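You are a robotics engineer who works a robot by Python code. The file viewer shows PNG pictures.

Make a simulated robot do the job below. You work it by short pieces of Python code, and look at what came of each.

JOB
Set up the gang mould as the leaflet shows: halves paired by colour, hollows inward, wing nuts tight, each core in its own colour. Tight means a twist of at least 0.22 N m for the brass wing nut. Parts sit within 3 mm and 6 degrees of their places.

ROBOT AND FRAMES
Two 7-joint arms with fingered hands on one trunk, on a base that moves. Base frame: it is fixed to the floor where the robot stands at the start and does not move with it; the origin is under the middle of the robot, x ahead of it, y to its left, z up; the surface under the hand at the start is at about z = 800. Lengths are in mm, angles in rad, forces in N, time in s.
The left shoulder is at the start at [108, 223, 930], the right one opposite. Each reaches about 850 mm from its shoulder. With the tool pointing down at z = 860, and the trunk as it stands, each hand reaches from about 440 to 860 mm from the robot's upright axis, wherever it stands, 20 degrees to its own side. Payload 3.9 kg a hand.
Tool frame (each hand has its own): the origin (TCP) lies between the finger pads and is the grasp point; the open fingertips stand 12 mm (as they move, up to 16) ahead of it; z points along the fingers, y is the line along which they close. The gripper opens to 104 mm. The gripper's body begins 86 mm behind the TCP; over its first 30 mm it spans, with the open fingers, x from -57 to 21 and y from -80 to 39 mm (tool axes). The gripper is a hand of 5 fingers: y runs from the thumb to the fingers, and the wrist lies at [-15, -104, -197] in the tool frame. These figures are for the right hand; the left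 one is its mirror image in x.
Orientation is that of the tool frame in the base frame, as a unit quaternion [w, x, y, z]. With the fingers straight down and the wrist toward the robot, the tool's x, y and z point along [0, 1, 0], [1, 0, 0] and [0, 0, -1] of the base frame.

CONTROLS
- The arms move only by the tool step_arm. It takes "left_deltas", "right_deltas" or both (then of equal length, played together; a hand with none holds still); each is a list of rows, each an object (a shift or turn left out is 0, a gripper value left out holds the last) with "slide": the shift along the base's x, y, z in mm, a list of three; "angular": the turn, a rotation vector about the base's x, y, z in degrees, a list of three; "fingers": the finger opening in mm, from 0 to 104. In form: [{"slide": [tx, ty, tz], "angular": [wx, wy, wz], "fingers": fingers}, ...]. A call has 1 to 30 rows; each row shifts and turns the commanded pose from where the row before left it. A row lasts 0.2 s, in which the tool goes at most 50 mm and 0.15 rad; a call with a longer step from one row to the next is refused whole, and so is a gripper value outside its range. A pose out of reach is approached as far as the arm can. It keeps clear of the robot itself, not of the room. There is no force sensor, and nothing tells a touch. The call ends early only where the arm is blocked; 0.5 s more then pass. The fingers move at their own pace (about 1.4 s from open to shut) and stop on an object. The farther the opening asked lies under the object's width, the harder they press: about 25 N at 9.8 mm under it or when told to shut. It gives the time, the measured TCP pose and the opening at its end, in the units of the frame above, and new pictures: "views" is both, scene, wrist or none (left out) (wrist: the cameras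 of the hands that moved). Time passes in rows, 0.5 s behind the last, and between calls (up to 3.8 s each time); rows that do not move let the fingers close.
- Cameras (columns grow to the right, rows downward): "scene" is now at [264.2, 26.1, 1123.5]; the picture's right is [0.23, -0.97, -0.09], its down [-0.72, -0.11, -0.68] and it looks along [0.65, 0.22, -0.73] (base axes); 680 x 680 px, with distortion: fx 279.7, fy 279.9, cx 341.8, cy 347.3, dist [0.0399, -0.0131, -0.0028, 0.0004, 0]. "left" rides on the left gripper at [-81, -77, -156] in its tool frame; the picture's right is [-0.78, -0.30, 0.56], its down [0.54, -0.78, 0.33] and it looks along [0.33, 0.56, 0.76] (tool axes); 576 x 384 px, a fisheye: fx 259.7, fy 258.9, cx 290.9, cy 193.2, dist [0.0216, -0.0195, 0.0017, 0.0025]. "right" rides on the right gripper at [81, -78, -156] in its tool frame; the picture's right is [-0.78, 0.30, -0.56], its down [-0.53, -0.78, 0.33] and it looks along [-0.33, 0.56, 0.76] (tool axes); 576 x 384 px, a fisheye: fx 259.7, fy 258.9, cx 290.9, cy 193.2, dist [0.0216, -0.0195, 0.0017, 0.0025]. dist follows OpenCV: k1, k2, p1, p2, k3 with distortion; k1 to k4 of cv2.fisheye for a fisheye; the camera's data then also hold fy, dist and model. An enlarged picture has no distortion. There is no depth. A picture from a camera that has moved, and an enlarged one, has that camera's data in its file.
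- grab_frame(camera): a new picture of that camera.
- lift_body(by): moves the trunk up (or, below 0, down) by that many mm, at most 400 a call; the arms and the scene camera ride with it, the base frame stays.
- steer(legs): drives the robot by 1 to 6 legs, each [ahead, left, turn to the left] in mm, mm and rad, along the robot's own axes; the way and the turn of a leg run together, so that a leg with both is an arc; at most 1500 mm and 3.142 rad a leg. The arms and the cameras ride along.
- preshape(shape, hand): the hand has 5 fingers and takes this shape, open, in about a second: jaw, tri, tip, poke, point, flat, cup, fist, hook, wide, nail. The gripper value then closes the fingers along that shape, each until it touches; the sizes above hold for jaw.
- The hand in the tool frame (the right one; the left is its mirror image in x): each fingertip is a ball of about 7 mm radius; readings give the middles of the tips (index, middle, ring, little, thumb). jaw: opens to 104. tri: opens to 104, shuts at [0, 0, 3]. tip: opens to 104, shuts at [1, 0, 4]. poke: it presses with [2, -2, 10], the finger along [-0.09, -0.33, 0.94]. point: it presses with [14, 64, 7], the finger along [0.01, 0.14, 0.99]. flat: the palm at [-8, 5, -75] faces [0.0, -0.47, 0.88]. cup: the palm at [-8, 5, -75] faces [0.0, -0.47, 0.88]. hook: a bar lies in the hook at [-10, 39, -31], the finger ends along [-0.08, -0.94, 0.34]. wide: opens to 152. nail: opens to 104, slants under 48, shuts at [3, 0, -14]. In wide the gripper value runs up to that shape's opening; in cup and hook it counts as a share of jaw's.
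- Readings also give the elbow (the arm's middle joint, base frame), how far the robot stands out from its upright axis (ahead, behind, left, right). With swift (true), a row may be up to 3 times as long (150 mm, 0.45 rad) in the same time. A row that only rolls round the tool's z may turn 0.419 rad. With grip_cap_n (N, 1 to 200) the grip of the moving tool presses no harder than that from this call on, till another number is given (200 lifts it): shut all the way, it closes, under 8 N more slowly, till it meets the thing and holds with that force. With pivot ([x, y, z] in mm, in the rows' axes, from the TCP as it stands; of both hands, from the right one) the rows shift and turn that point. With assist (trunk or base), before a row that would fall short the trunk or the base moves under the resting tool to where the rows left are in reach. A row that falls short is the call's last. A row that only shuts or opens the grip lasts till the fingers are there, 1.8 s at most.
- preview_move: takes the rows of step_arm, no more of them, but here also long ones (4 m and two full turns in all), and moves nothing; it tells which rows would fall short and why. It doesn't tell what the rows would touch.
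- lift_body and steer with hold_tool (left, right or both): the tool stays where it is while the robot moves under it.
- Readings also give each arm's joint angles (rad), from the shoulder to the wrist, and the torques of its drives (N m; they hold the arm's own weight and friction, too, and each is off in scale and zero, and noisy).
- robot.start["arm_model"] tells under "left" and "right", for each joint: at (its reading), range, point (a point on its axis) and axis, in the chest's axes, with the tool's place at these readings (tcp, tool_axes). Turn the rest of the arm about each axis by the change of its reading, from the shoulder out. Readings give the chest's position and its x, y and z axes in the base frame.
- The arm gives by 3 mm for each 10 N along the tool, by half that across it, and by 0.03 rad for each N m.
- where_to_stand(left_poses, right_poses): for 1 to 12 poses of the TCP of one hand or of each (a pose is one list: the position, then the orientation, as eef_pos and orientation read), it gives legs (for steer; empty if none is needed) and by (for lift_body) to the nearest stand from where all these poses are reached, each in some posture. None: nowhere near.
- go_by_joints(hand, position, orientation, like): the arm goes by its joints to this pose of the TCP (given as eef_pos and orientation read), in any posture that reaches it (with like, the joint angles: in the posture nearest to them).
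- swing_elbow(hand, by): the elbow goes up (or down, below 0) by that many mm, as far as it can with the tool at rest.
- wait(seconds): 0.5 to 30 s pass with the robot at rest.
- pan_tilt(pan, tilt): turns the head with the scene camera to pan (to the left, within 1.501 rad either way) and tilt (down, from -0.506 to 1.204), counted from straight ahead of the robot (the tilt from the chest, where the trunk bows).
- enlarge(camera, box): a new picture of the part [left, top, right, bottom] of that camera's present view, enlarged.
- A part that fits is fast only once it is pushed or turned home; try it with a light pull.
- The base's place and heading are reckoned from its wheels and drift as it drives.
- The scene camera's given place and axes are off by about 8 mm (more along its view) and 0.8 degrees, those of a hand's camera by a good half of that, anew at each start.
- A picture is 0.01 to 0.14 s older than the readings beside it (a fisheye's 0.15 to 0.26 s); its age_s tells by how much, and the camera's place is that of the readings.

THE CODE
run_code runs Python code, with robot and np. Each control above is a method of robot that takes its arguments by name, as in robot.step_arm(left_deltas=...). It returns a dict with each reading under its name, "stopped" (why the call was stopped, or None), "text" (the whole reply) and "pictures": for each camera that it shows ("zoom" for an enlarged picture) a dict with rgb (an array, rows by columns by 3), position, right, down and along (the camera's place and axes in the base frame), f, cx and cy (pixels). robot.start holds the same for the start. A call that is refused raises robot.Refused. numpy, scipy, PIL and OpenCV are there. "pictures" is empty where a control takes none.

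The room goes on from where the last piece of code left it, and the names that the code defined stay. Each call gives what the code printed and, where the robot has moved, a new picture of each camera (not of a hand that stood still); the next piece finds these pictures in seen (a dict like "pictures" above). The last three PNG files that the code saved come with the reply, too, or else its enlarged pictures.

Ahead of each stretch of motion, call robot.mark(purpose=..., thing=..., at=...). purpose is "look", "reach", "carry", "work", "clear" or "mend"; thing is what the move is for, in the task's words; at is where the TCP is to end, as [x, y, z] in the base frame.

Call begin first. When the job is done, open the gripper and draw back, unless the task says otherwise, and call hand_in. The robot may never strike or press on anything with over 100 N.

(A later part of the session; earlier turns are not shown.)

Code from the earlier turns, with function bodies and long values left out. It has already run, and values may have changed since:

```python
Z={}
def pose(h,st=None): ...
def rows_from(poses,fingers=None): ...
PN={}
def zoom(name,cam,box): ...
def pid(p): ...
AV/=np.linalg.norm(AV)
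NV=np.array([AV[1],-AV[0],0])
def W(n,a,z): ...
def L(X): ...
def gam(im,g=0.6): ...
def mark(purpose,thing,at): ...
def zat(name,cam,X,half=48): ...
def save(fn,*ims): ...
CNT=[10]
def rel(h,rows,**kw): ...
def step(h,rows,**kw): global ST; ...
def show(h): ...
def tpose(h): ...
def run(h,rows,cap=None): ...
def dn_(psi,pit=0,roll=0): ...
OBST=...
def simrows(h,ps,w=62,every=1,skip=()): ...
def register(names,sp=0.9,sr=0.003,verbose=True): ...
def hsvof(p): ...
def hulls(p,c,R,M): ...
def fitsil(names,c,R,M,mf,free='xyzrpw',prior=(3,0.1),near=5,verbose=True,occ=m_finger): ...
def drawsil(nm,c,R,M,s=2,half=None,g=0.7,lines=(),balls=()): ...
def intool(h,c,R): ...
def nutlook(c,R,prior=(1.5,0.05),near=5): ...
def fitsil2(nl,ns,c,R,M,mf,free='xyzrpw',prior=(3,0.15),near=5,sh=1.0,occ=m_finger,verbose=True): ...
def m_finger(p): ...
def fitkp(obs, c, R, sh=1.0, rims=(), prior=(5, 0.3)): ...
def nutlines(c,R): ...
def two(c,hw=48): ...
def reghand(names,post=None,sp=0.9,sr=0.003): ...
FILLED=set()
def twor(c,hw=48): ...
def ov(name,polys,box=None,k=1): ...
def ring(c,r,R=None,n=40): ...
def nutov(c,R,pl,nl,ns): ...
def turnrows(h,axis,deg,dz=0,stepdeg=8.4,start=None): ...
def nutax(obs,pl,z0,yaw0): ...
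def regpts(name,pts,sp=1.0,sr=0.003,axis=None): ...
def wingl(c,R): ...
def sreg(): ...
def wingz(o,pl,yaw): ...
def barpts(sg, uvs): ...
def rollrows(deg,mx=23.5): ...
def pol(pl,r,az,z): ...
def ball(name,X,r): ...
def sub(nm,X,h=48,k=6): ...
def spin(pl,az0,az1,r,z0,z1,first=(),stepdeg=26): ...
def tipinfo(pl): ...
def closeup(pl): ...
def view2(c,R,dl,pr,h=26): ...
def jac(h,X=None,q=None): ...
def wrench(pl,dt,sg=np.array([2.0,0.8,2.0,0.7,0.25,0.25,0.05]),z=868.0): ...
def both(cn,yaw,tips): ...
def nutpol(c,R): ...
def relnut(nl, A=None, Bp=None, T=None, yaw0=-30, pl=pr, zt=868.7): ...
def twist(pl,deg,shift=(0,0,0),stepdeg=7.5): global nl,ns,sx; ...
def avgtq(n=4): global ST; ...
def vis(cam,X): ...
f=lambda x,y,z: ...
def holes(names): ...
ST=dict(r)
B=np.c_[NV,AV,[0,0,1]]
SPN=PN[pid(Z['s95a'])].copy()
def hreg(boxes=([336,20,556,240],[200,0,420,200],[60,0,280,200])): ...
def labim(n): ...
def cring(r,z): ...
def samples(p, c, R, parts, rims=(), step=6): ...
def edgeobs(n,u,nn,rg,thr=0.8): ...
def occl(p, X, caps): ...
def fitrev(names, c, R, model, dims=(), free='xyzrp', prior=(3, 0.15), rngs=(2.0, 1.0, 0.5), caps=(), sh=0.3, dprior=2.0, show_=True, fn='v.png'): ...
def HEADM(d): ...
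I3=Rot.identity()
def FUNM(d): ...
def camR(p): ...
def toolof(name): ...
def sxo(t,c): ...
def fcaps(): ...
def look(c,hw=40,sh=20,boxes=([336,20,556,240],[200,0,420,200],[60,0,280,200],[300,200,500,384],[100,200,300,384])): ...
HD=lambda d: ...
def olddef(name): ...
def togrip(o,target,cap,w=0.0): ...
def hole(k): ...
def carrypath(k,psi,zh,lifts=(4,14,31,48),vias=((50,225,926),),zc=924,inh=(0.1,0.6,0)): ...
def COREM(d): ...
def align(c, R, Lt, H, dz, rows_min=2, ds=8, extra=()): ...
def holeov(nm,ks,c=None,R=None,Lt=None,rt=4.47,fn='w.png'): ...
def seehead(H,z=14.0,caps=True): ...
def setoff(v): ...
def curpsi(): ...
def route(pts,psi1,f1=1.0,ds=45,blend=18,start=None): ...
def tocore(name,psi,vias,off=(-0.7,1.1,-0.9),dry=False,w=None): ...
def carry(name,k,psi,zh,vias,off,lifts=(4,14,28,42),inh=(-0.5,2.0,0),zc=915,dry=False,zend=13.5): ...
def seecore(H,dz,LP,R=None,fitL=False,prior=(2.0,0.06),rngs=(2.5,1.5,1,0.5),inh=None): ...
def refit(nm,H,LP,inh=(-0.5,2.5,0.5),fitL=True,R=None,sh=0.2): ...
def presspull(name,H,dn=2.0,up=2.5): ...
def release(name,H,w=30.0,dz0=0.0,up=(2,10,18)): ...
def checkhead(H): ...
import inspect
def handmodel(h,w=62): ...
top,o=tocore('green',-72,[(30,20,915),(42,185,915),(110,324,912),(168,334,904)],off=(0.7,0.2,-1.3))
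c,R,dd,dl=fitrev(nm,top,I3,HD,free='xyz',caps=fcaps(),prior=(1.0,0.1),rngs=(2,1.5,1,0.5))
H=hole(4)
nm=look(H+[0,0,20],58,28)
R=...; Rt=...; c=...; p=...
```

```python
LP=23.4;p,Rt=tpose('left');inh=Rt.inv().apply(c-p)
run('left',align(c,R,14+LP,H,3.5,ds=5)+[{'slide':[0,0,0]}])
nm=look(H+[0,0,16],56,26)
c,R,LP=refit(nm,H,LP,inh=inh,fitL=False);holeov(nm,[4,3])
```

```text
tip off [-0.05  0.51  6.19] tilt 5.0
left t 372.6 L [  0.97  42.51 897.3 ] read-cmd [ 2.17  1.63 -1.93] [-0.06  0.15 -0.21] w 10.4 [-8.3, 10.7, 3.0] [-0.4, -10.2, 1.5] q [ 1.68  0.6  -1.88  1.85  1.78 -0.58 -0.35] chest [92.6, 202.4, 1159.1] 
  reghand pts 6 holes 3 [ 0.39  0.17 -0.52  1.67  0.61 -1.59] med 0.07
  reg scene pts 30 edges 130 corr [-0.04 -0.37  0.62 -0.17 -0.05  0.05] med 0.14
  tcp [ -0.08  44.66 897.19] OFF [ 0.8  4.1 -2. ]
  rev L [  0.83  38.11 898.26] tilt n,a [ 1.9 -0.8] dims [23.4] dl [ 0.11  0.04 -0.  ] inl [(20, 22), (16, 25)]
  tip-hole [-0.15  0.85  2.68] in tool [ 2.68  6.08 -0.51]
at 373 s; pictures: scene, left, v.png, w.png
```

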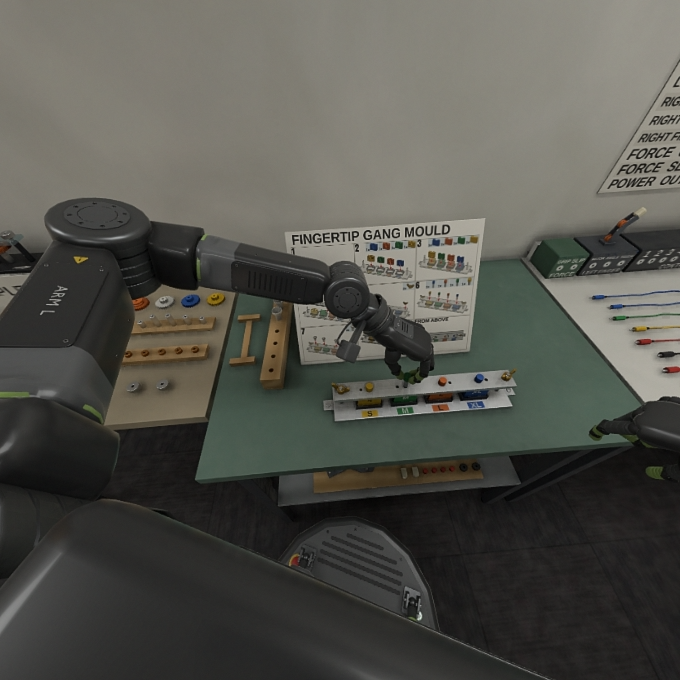

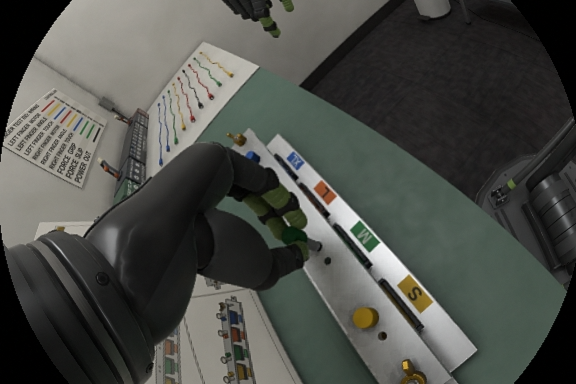

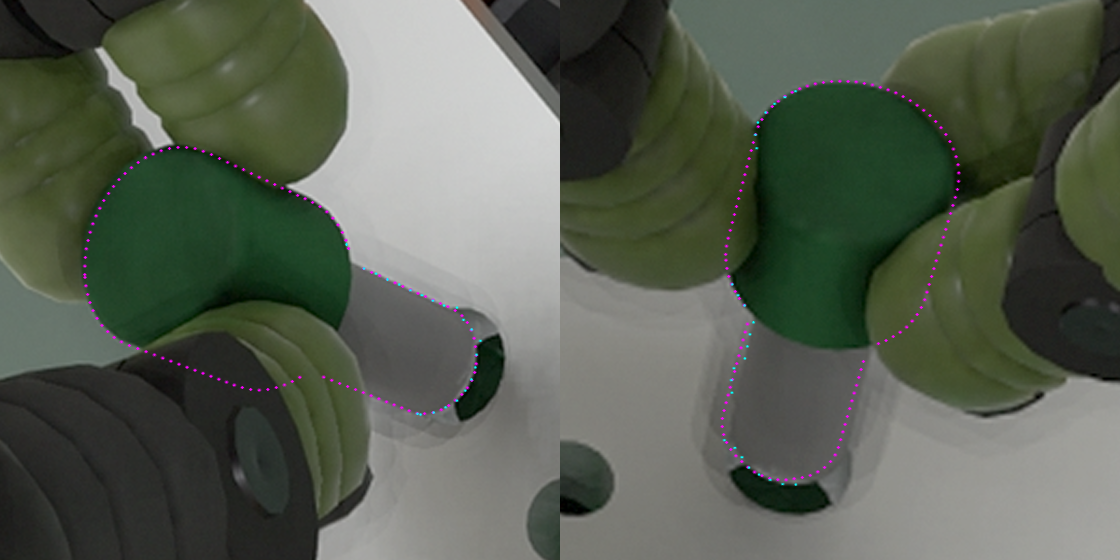

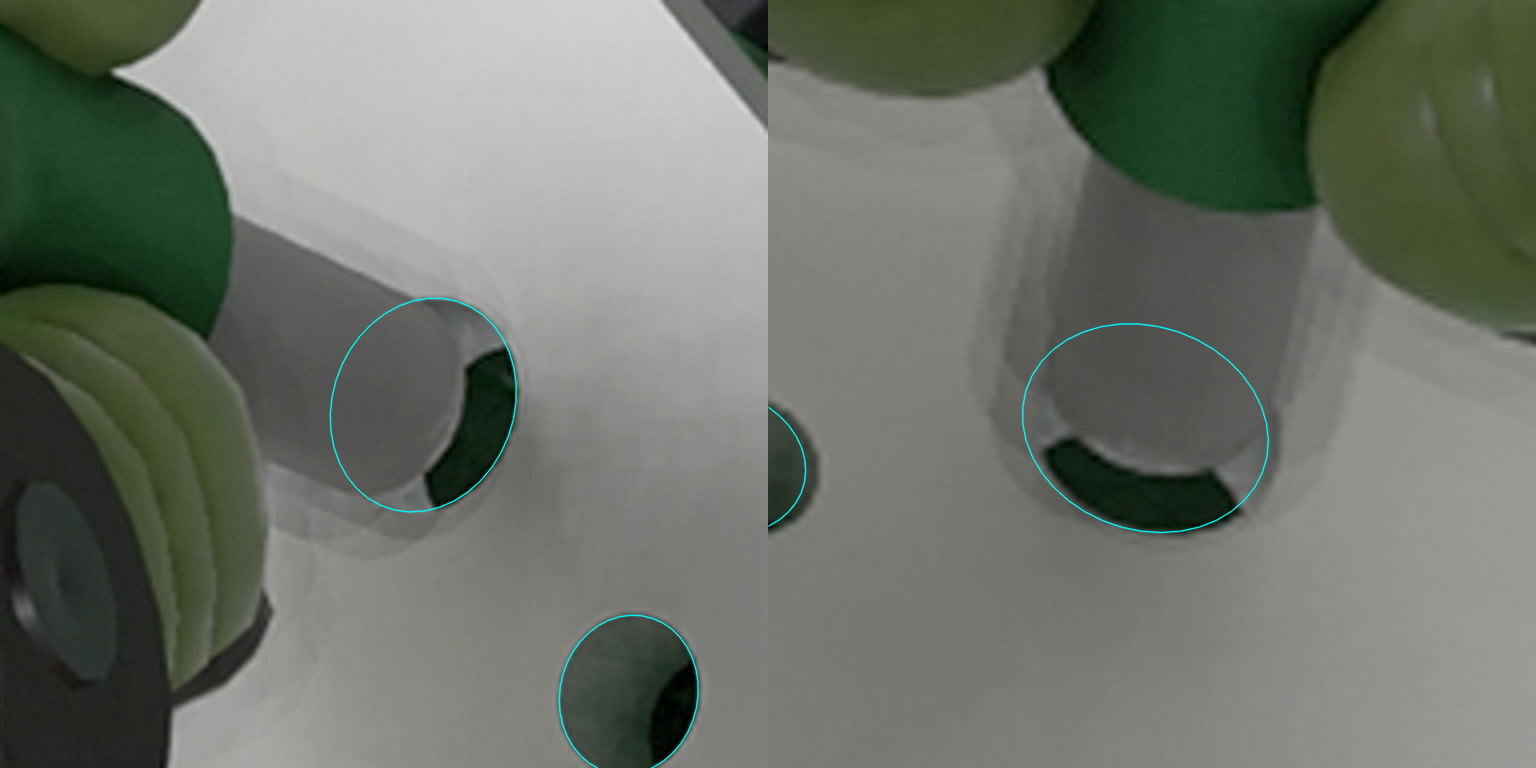

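```python
rel('left',[(0.1,-0.7,0),(0,0,-2),(0,0,-3),(0,0,-4),(0,0,-4),(0,0,0)])
nm=look(H+[0,0,14],50,24);p,Rt=tpose('left')
c,R,dd,dl=fitrev(nm,H+[0,0,14+LP-10.3],I3,HD,free='xyz',caps=fcaps(),prior=(1.5,0.05),rngs=(2.5,1.5,1,0.5));print((c-H)@B,Rt.inv().apply(c+dl-p))
save('w.png',gam(Z[nm[0]]['rgb'],0.7),gam(Z[nm[1]]['rgb'],0.7))
```

```text
left t 373.9 L [  1.52  40.26 885.8 ] read-cmd [ 2.38  0.04 -0.43] [-0.06  0.15 -0.1 ] w 9.9 [-8.3, 10.7, 3.0] [-0.8, -9.0, 1.4] q [ 1.69  0.59 -1.92  1.84  1.78 -0.55 -0.36] chest [93.5, 201.8, 1156.8] 
  reghand pts 5 holes 3 [ 0.97  0.42  0.43  0.72  0.01 -0.68] med 0.08
  reg scene pts 31 edges 128 corr [ 0.05 -0.37  0.68 -0.17 -0.02  0.  ] med 0.11
  tcp [  0.75  40.95 885.87] OFF [ 1.6  1.1 -0.4]
  rev L [  0.4   37.25 886.33] tilt n,a [0. 0.] dims [] dl [ 0.23 -0.29  0.25] inl [(6, 8), (14, 14)]
[ 0.67 -0.52 28.13] [ 0.94  3.88 -0.37]
at 374 s; pictures: scene, left, v.png, w.png
```

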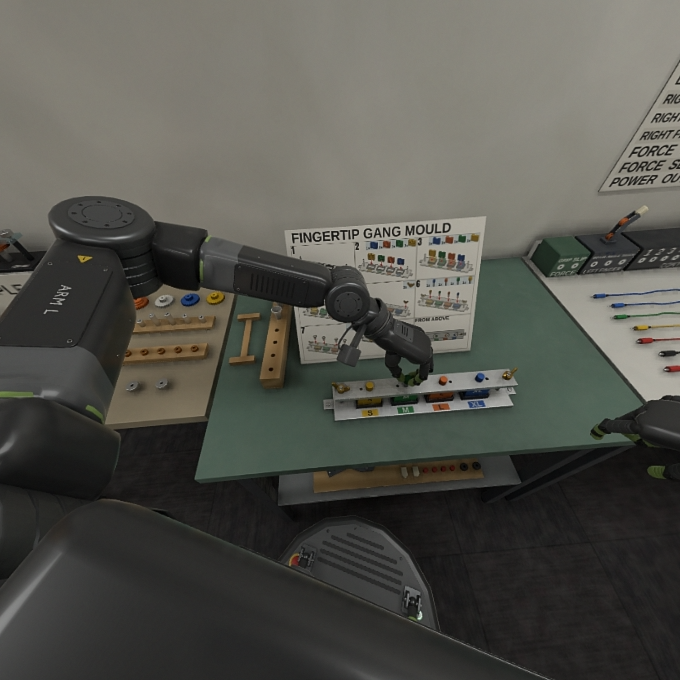

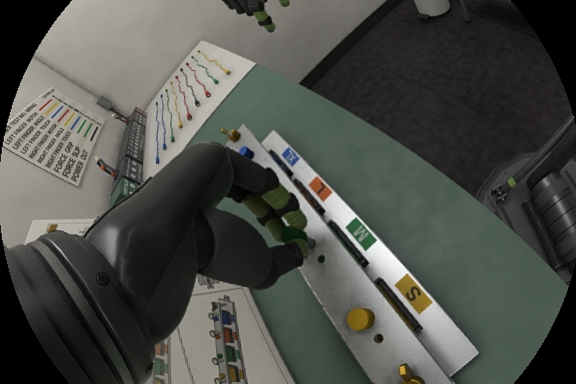

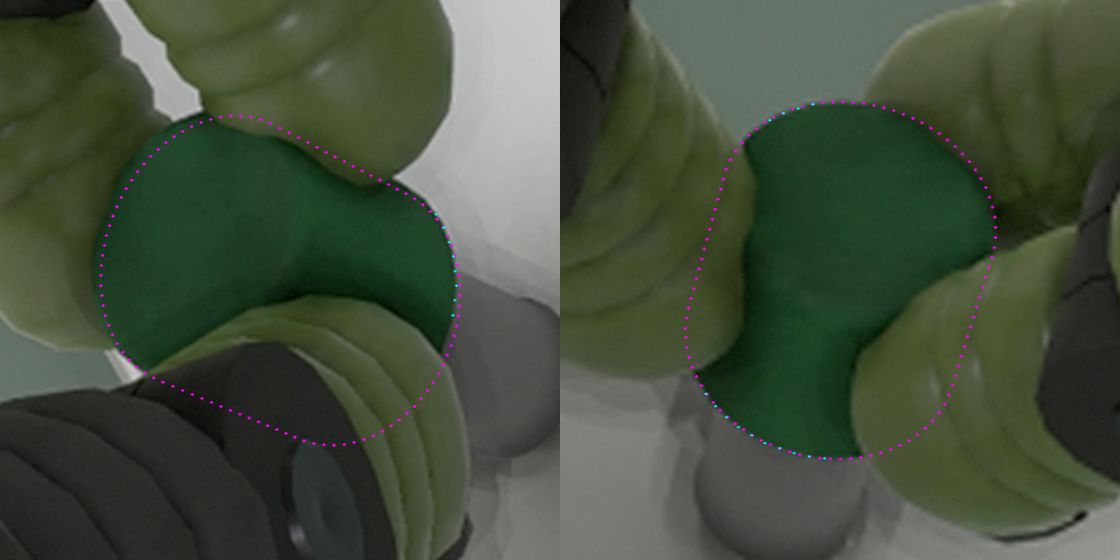

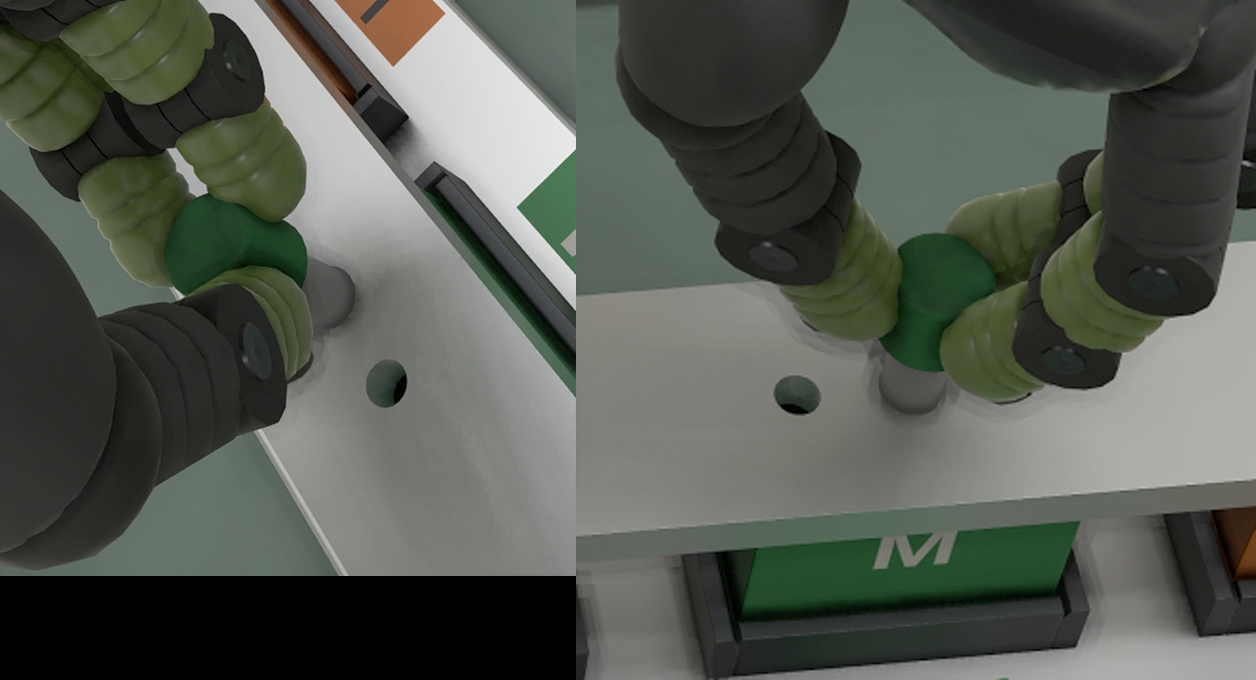

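```python
rel('left',[(-0.3,0.3,-4),(-0.2,0.1,-6),(0,0,-3.0),(0,0,0)])
nm,c=seehead(H,z=15)
```

```text
left t 374.8 L [ -0.54  41.16 872.3 ] read-cmd [ 0.91  0.77 -0.93] [-0.06  0.15 -0.1 ] w 9.8 [-8.4, 10.4, 2.8] [0.5, -9.4, 1.8] q [ 1.66  0.58 -1.93  1.84  1.76 -0.52 -0.36] chest [93.8, 201.6, 1156.8] 
  reghand pts 5 holes 1 [ 2.94  0.81  0.32  0.55 -0.5  -2.19] med 0.07
  reg scene pts 32 edges 118 corr [ 0.04 -0.42  0.71 -0.24  0.02 -0.14] med 0.1
  tcp [ -2.12  42.29 873.79] OFF [-0.8  2.   0.6]
  rev L [ -0.28  37.77 874.41] tilt n,a [0. 0.] dims [] dl [ 0.03  0.21 -0.15] inl [(9, 9), (10, 16)]
  head bottom over bar 2.21 in tool [ 2.9   3.71 -0.11]
at 375 s; pictures: scene, left, v.png
```

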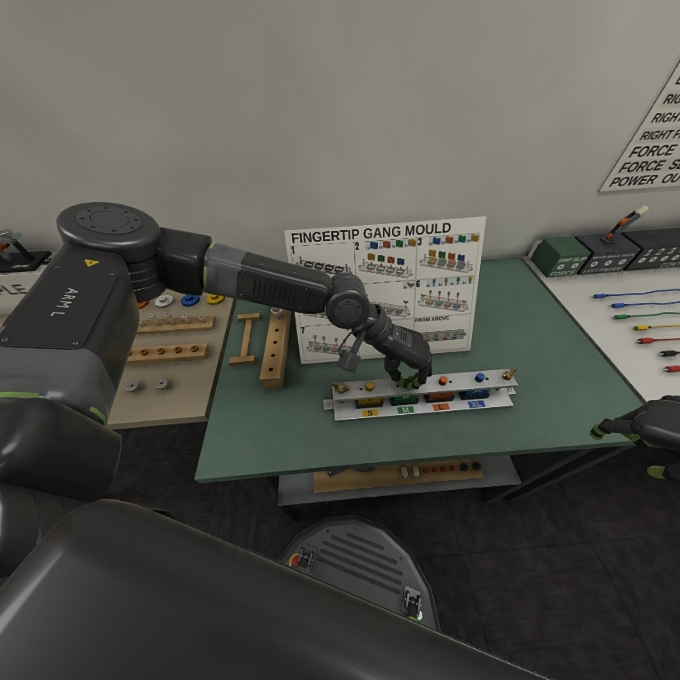

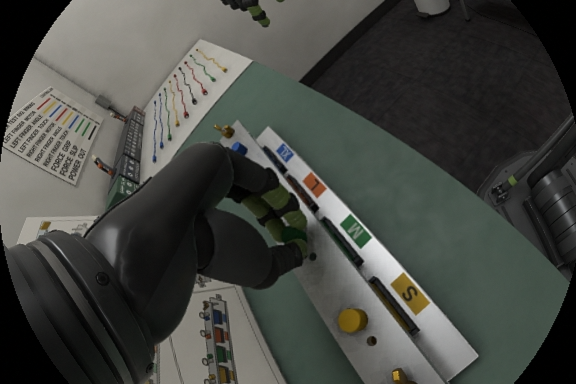

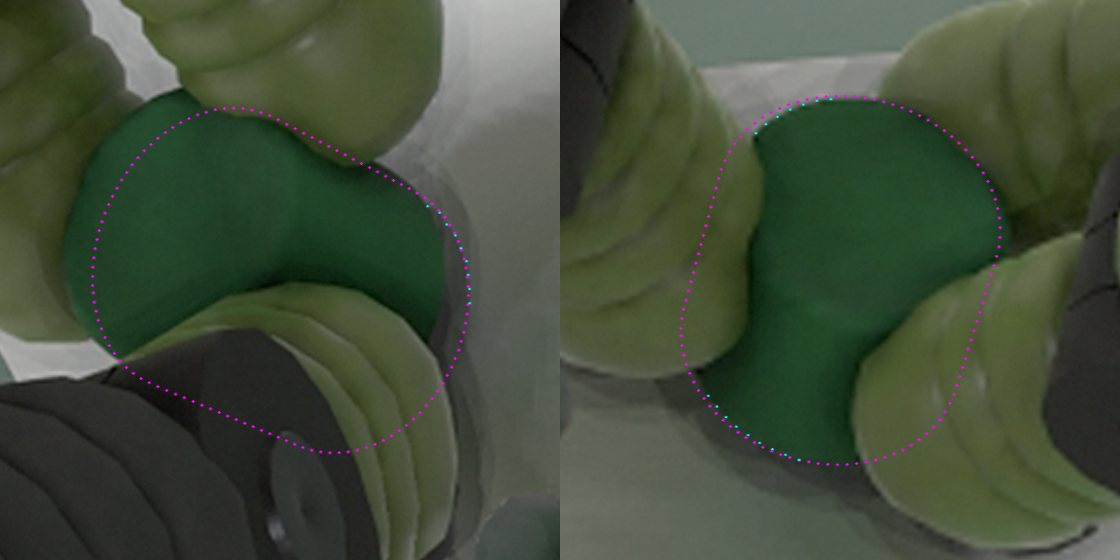

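```python
release('green core',H,w=30,dz0=-2.0);FILLED.add(4);OBST['cM']=([-8,30,858],[8,46,872]);OBST.pop('cores')
checkhead(H)
zat('fa','scene',W(297,314,860),22);zat('fb','scene',W(238,316,862),12)
save('w.png',gam(Z['fa']['rgb'],0.7),gam(Z['fb']['rgb'],0.7))
zoom('lf7','scene',[296,322,362,366]);zoom('lf8','scene',[356,318,420,362])
save('x.png',gam(Z['lf7']['rgb'],0.8),gam(Z['lf8']['rgb'],0.8))
```

```text
left t 377.4 L [ -0.51  42.99 898.1 ] read-cmd [ 1.21  2.57 -3.13] [-0.06  0.15 -0.1 ] w 30.9 [-9.2, 22.1, 3.8] [0.1, -22.7, 3.5] q [ 1.7   0.6  -1.89  1.86  1.78 -0.57 -0.34] chest [93.3, 201.7, 1156.8] 
  reg scene pts 30 edges 118 corr [-0.02 -0.46  0.71 -0.23  0.04 -0.15] med 0.1
  rev L [ -0.24  37.53 870.77] tilt n,a [0. 0.] dims [] dl [0. 0. 0.] inl [(75, 75)]
  head top - hole [ 0.04 -0.24 12.57]
at 377 s; pictures: scene, left, ck.png, w.png, x.png
```

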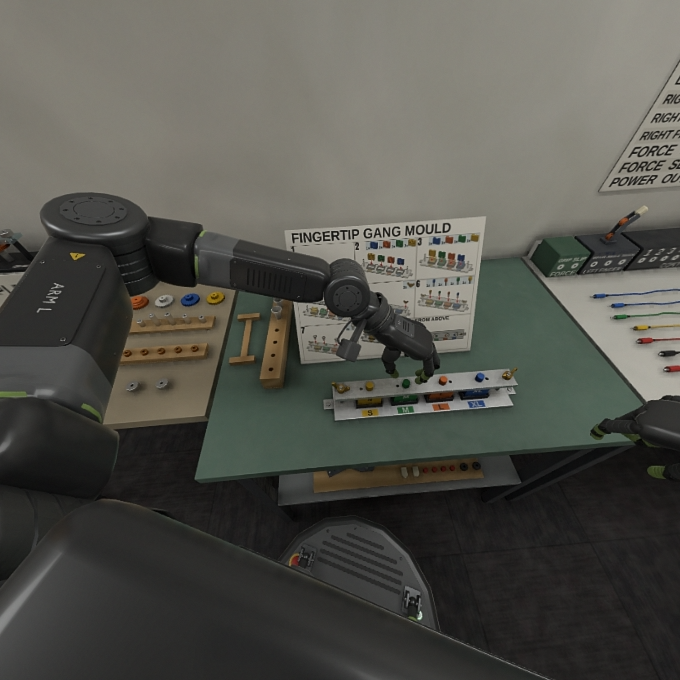

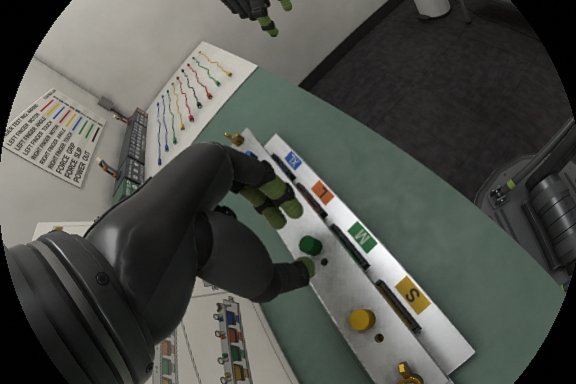

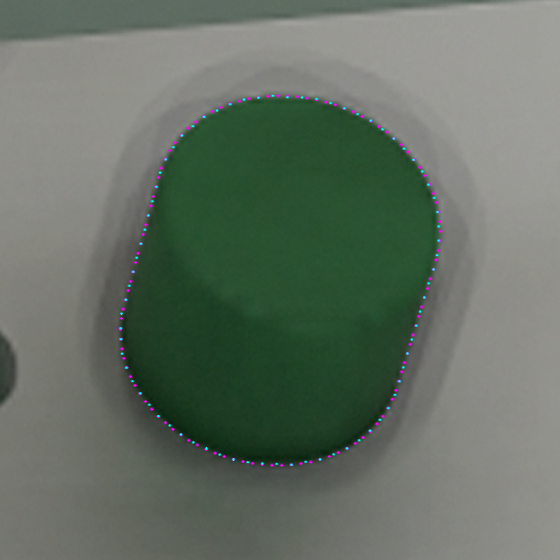

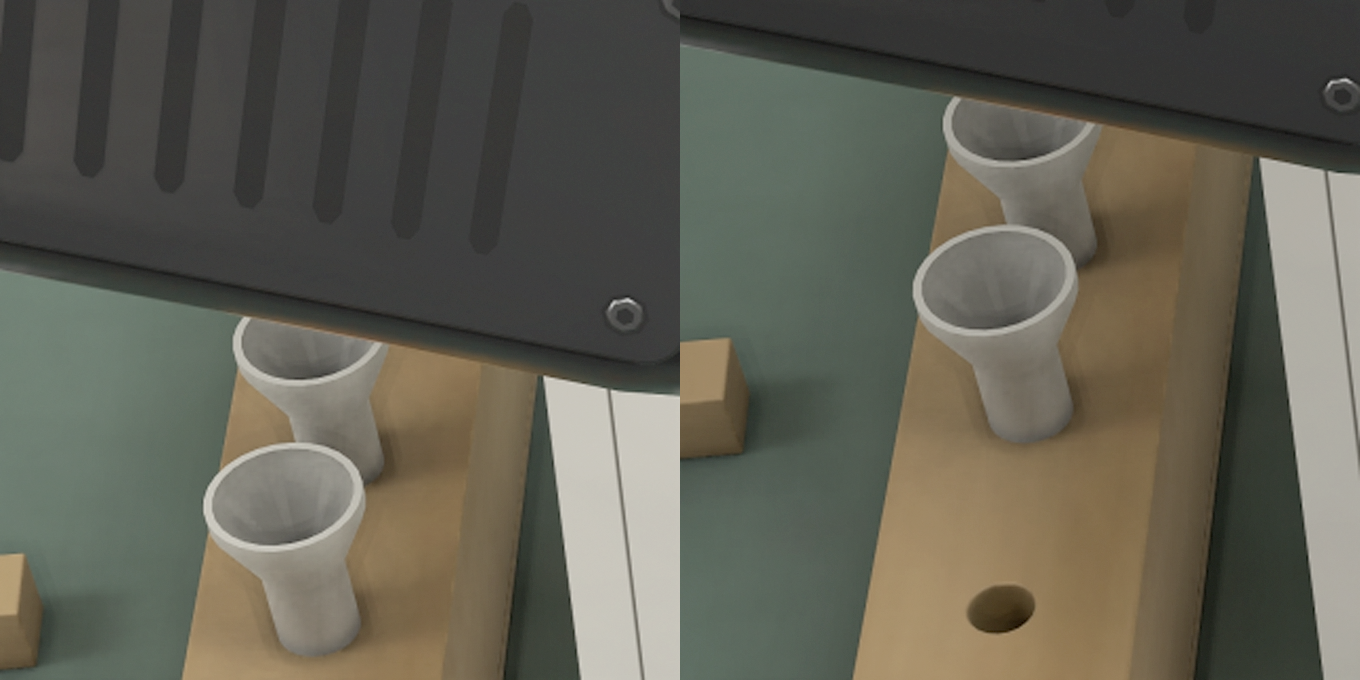

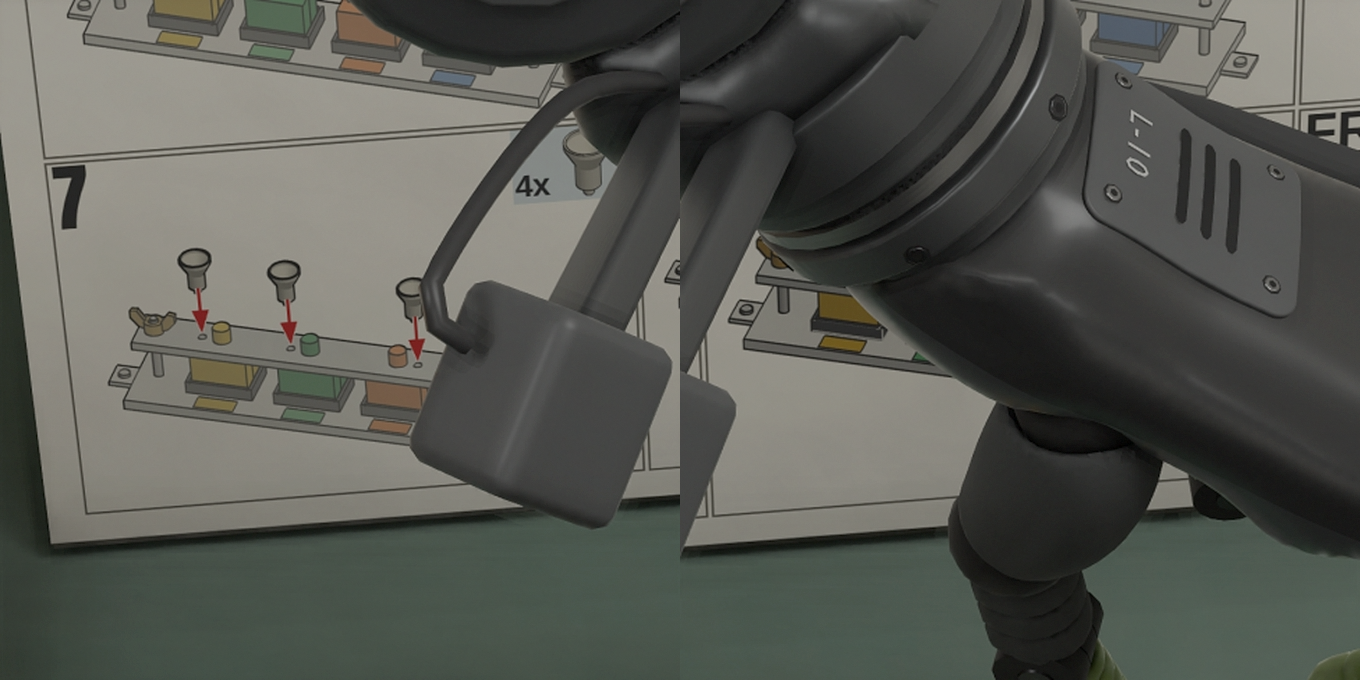

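```python
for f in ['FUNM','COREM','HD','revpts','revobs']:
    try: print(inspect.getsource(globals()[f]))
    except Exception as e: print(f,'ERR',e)
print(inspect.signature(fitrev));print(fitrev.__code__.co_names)
print(FUNM((12.9,11.45,3,15,7,29.8)));print(COREM((4.47,23)))
zat('fa_x','scene',W(120,0,880),100);zat('fa_y','scene',W(0,0,830),75);PN[pid(Z['fb'])]=SPN;register(['fa_x','fa_y','fb'])
FD=(12.9,11.45,3,15,7,29.8)
c,R,dd,dl=fitrev(['fb'],W(237.6,316.4,877),I3,lambda d:FUNM(FD),free='yz',prior=(2,0.05),rngs=(2,1,0.5))
```

```text
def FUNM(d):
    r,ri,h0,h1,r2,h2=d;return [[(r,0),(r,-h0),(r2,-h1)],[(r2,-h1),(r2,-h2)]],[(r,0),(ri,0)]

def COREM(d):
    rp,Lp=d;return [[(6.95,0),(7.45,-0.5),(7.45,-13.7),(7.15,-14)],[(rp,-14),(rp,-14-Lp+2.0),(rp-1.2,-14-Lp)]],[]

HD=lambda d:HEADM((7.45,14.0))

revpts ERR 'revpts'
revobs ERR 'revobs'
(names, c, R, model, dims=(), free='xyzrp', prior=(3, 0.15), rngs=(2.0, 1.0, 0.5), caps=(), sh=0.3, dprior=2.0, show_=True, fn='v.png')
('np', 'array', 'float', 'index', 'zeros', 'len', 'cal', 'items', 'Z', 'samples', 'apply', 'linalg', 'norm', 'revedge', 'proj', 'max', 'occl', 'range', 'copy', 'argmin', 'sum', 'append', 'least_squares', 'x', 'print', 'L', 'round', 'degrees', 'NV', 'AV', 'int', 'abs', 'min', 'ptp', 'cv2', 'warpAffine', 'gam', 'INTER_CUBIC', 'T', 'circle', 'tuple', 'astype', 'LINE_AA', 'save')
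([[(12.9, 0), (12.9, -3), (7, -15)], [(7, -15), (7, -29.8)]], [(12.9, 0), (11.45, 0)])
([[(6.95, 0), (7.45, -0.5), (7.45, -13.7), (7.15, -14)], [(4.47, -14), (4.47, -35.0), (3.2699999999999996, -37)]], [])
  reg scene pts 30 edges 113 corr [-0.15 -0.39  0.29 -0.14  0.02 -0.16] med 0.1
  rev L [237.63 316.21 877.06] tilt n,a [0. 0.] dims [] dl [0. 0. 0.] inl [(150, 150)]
at 377 s; pictures: v.png
```

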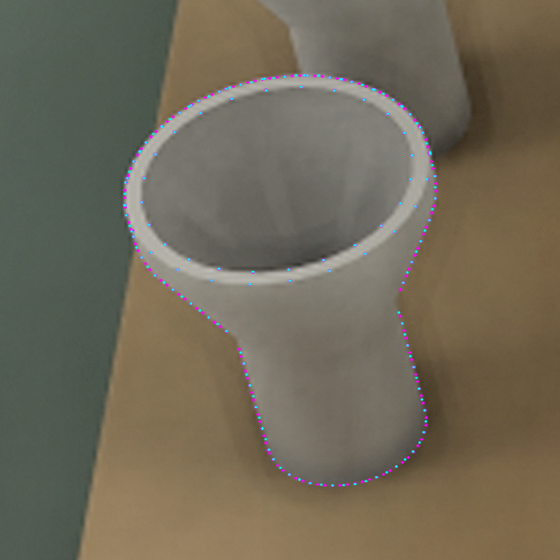

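```python
FUN=[(237.6,316.3),(277.5,314.5),(317.5,312.7),(357.4,310.9)]
FY=np.array([0.3,1.3,-2.4])
FM=lambda d:FUNM(FD)
def fundist(ps,w,ks):
    prof=np.array([[0,0],[13,0],[13,-3],[7,-15],[7,-30]]);P=np.vstack([np.linspace(prof[i],prof[i+1],20) for i in range(4)]);out=[]
    S=handmodel('left',w)
    for p,R in ps:
        X=p+R.apply(S[:,:3]);m=1e9
        for f in ks:
            d=X-f;rz=np.c_[np.hypot(d[:,0],d[:,1]),d[:,2]];m=min(m,(np.linalg.norm(rz[:,None]-P[None],axis=2).min(1)-S[:,3]).min())
        out.append(round(m))
    return out
def tofunnel(i,psi,vias,off=(0.3,1.5,-1.5),dry=False,w=40.,hov=16):
    setoff(off);top=W(*FUN[i],877);pT=top-dn_(psi).apply(FY)
    ps=route([W(*v) for v in vias]+[pT+[0,0,hov+10]],psi,0.85,blend=25);ps+=[(pT+[0,0,hov],ps[-1][1])]
    if dry:
        simrows('left',ps+[(pT,ps[-1][1])],w=w,skip=('fun',));print('funnels',fundist(ps+[(pT,ps[-1][1])],w,[W(*f,877) for f in FUN[i:]]+PLACED));return
    rows=rows_from(ps);rows[2]['fingers']=float(w)
    mark('reach','funnel',pT);run('left',rows+[{'slide':[0,0,0]}])
    return top,seefun(top)
def seefun(top,free='xyz'):
    nm=look(top+[0,0,-10],56,20);c,R,dd,dl=fitrev(nm,top,I3,FM,free=free,caps=fcaps(),prior=(1.0,0.1),rngs=(2.5,1.5,1,0.5))
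    p,Rt=tpose('left');o=Rt.inv().apply(c+dl-p);print('in tool',o.round(2));return o
PLACED=[]
tofunnel(0,-72,[(35,110,914),(48,195,915),(115,345,912),(205,356,905)],dry=True)
```

```text
[ -1.  42. 900.] q [ 1.7   0.6  -1.89  1.86  1.78 -0.58 -0.34] m 0.66 {'cM': 22, 'bar': 27, 'moulds': 35}
[  9.  60. 904.] q [ 1.73  0.65 -1.9   1.88  1.79 -0.6  -0.33] m 0.64 {'cM': 21, 'cS': 26, 'bar': 32}
[ 28.  97. 911.] q [ 1.77  0.74 -1.92  1.91  1.8  -0.66 -0.32] m 0.6 {'cS': 35, 'nutL': 36, 'cM': 36}
[ 39. 137. 914.] q [ 1.8   0.86 -1.94  1.96  1.79 -0.68 -0.32] m 0.55 {'nutL': 33, 'cS': 35, 'bar': 44}
[ 46. 179. 915.] q [ 1.82  0.99 -1.96  2.02  1.78 -0.7  -0.33] m 0.49 {'nutL': 29, 'bar': 46, 'cS': 49}
[ 59. 219. 915.] q [ 1.83  1.12 -1.97  2.04  1.8  -0.72 -0.39] m 0.47 {'nutL': 37, 'bar': 52, 'rack': 73}
[ 76. 258. 914.] q [ 1.84  1.23 -1.98  2.02  1.83 -0.76 -0.47] m 0.49 {'rack': 61, 'leaf': 61, 'nutL': 63}
[ 93. 297. 913.] q [ 1.84  1.32 -1.98  1.98  1.87 -0.79 -0.55] m 0.53 {'leaf': 50, 'rack': 60, 'table': 100}
[112. 334. 912.] q [ 1.84  1.39 -1.97  1.92  1.92 -0.83 -0.63] m 0.59 {'leaf': 51, 'rack': 58, 'table': 99}
[150. 349. 909.] q [ 1.83  1.35 -1.97  1.78  1.98 -0.83 -0.7 ] m 0.6 {'leaf': 43, 'rack': 55, 'table': 97}
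[192. 353. 906.] q [ 1.8   1.27 -1.96  1.62  2.06 -0.83 -0.76] m 0.61 {'leaf': 37, 'rack': 52, 'table': 93}
[226. 330. 902.] q [ 1.76  1.14 -1.95  1.47  2.12 -0.82 -0.79] m 0.62 {'leaf': 22, 'rack': 48, 'table': 89}
[237. 317. 901.] q [ 1.75  1.09 -1.94  1.42  2.13 -0.81 -0.8 ] m 0.63 {'leaf': 14, 'rack': 47, 'table': 88}
[237. 317. 891.] q [ 1.73  1.09 -1.94  1.41  2.14 -0.79 -0.81] m 0.62 {'leaf': 17, 'rack': 37, 'table': 78}
[237. 317. 875.] q [ 1.69  1.08 -1.94  1.4   2.15 -0.76 -0.84] m 0.62 {'rack': 21, 'leaf': 22, 'table': 62}
funnels [271, 265, 248, 227, 201, 174, 141, 115, 96, 58, 23, 13, 16, 9, 6]
at 377 s; pictures: none, as the robot has not moved
```

```python
top,o=tofunnel(0,-72,[(35,110,914),(48,195,915),(115,345,912),(205,354,905)])
```

```text
left t 381.0 L [240.08 315.98 889.9 ] read-cmd [ 3.43 -0.48 -2.2 ] [-0.03  0.34 -0.04] w 39.9 [-9.0, 27.5, 4.3] [-1.2, -28.0, 2.5] q [ 1.72  1.08 -1.94  1.4   2.14 -0.8  -0.81] chest [94.5, 203.4, 1159.6] 
  reghand pts 33 holes 2 [ 1.95 -1.37  1.89  1.47  2.36 -0.46] med 0.09
  reg scene pts 45 edges 117 corr [-0.06 -0.36  0.42 -0.14 -0.01 -0.17] med 0.11
  tcp [239.46 317.99 888.9 ] OFF [ 2.8  2.1 -3.2]
  rev L [238.93 316.54 875.94] tilt n,a [0. 0.] dims [] dl [0.4  0.23 0.09] inl [(48, 85), (148, 148)]
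in tool [-0.46  1.05 12.87]
at 381 s; pictures: scene, left, v.png
```

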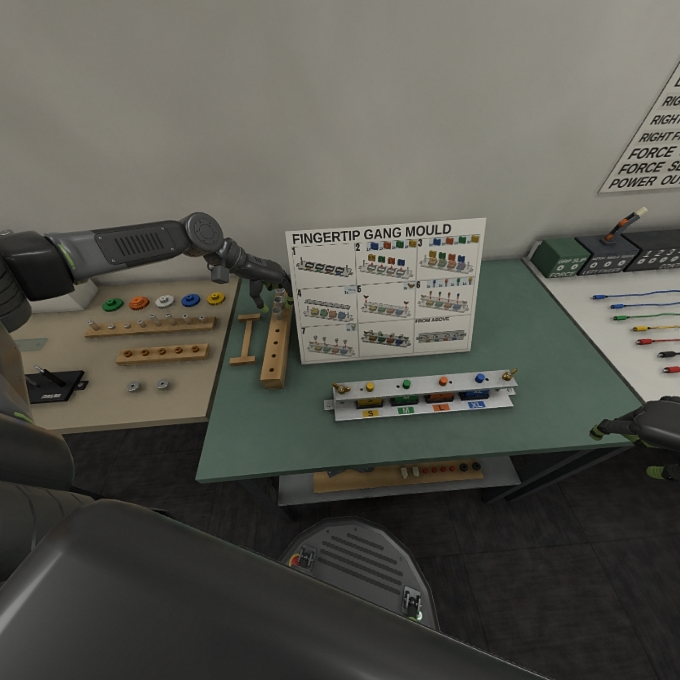

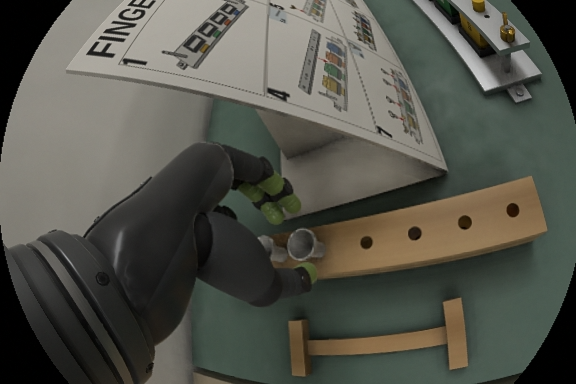

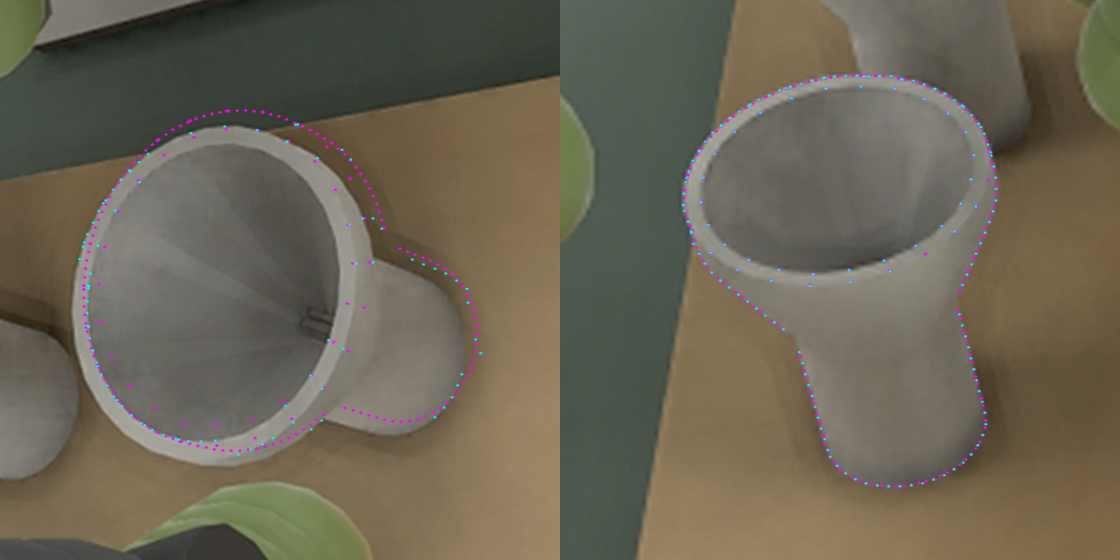

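```python
def handfit(n,c0,R=I3,free='xy',model=None,fn='v.png'):
    best=None;p,Rt=tpose('left');import io,contextlib
    for d in [(0,0),(1.5,0),(-1.5,0),(0,1.5),(0,-1.5),(1.5,1.5),(-1.5,1.5),(1.5,-1.5),(-1.5,-1.5)]:
        s=io.StringIO()
        with contextlib.redirect_stdout(s):
            c,R_,dd,dl=fitrev([n],c0+NV*d[0]+AV*d[1],R,model or FM,free=free,caps=fcaps(),prior=(2.0,0.1),rngs=(1.5,1,0.5),show_=False)
        k=eval(s.getvalue().split('inl')[1])[0][0]
        if best is None or k>best[0]:best=(k,c+dl,R_)
    c,R_,dd,dl=fitrev([n],best[1],best[2],model or FM,free=free,caps=fcaps(),prior=(2.0,0.1),rngs=(1,0.5),fn=fn)
    o=Rt.inv().apply(c+dl-p);print('  hand only, in tool',o.round(2));return o
n=f'l{CNT[0]}'
o=handfit(n,top);o2=handfit(n,top,free='xyz',fn='w.png')
p,Rt=tpose('left');print('by map',Rt.inv().apply(top-p));pm,Rm=pose('left');print('by reading',Rm.inv().apply(top-pm))
```

```text
rev L [240.67 317.75 876.15] tilt n,a [0. 0.] dims [] dl [ 0.01 -0.   -0.44] inl [(137, 139)]
  hand only, in tool [ 1.14  0.59 13.19]
  rev L [240.88 317.65 875.35] tilt n,a [0. 0.] dims [] dl [ 0. -0. -0.] inl [(136, 138)]
  hand only, in tool [ 1.31  0.75 13.55]
by map [-2.24  1.03 11.91]
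by reading [-2.18 -1.06 12.91]
at 381 s; pictures: v.png, w.png
```

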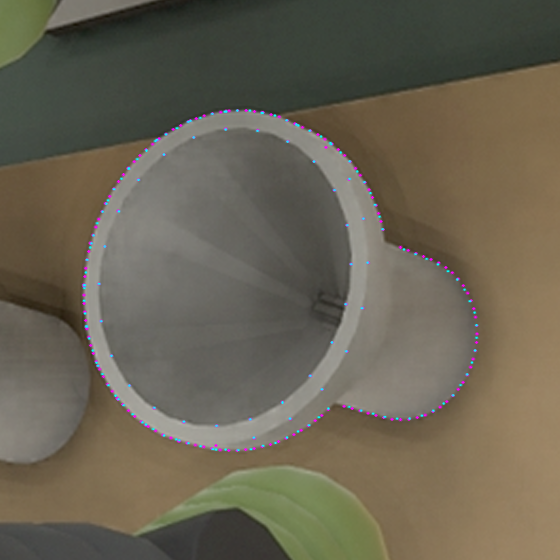

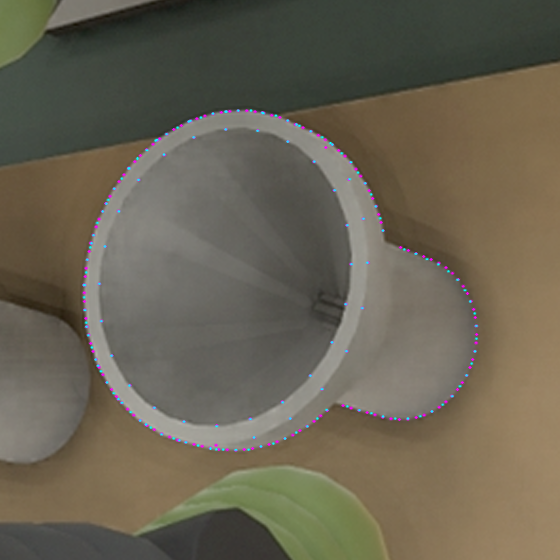

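```python
nm=[f'l{CNT[0]}',f's{CNT[0]}']
c,R,dd,dl=fitrev(nm,W(240.6,317.4,875),I3,FM,free='xyz',caps=fcaps(),prior=(2.0,0.1),rngs=(1.5,1,0.5));o=Rt.inv().apply(c+dl-p);print(o);top=c.copy()
# second funnel, same pictures
c2,R2,dd,dl2=fitrev(['fb'],W(282,315.5,L(c)[2]),I3,FM,free='xy',prior=(4.0,0.1),rngs=(3,2,1,0.5),fn='w.png')
```

```text
rev L [240.47 316.92 874.56] tilt n,a [0. 0.] dims [] dl [0.67 0.55 0.51] inl [(137, 138), (148, 148)]
[ 1.44  0.88 13.82]
  rev L [280.22 315.11 874.56] tilt n,a [0. 0.] dims [] dl [0. 0. 0.] inl [(84, 89)]
at 381 s; pictures: v.png, w.png
```

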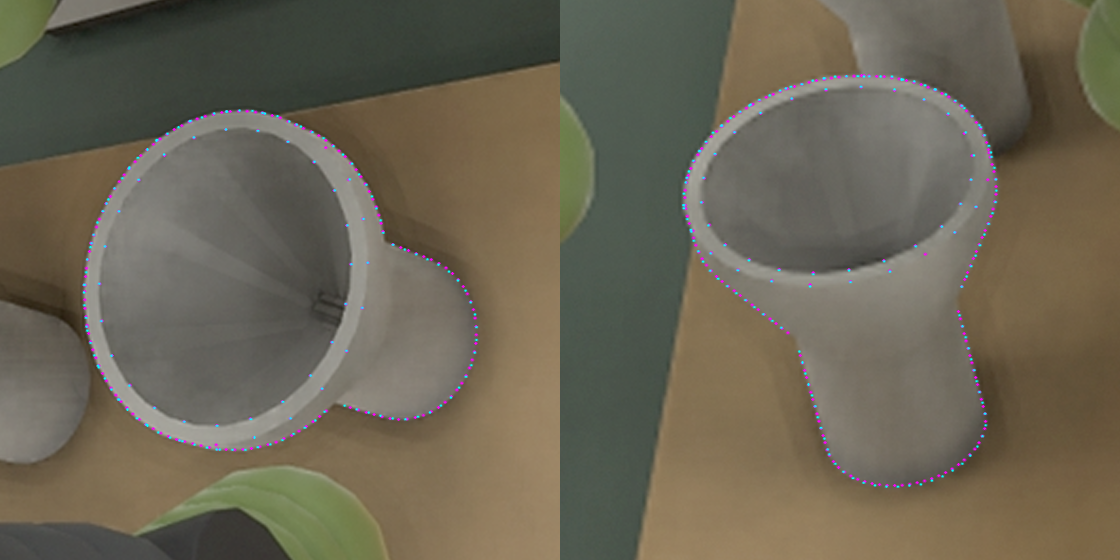

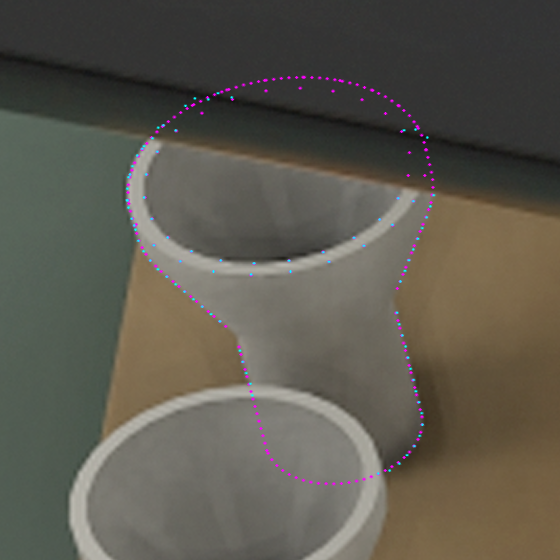

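```python
FUN=[(240.4,316.9),(280.3,315.1),(320.3,313.3),(360.2,311.5)];ZF=874.6
d=Rt.apply(np.array([1.3,0.8,13.6])-FY);print(d@B)
step('left',[{'slide':[float(x) for x in d*[1,1,0.35]]},{'slide':[0,0,float(d[2]*0.45)]},{'slide':[0,0,float(d[2]*0.2)]},{'slide':[0,0,0]}]);show('left')
o=seefun(top);o=handfit(f'l{CNT[0]}',top,free='xyz',fn='w.png')
```

```text
[  0.74   0.74 -16.  ]
left t 382.1 L [238.44 318.06 874.  ] read-cmd [ 1.29  1.19 -2.1 ] [-0.03  0.34 -0.04] w 39.9 [-9.0, 27.5, 4.3] [-1.2, -28.0, 2.5] q [ 1.68  1.08 -1.93  1.4   2.14 -0.77 -0.83] chest [94.5, 203.4, 1159.6] 
  reghand pts 27 holes 2 [ 1.58 -2.53  1.9   2.12 -0.28 -0.89] med 0.09
  reg scene pts 45 edges 117 corr [-0.06 -0.5   0.38 -0.16 -0.01 -0.18] med 0.1
  tcp [236.57 317.96 873.95] OFF [-0.8  1.3 -2.1]
  rev L [240.58 316.96 874.46] tilt n,a [0. 0.] dims [] dl [0.61 0.44 0.43] inl [(143, 144), (147, 147)]
in tool [ 4.18  1.85 -0.94]
  rev L [241.03 317.53 875.03] tilt n,a [0. 0.] dims [] dl [-0.  0.  0.] inl [(143, 144)]
  hand only, in tool [ 4.11  1.78 -1.08]
at 382 s; pictures: scene, left, v.png, w.png
```

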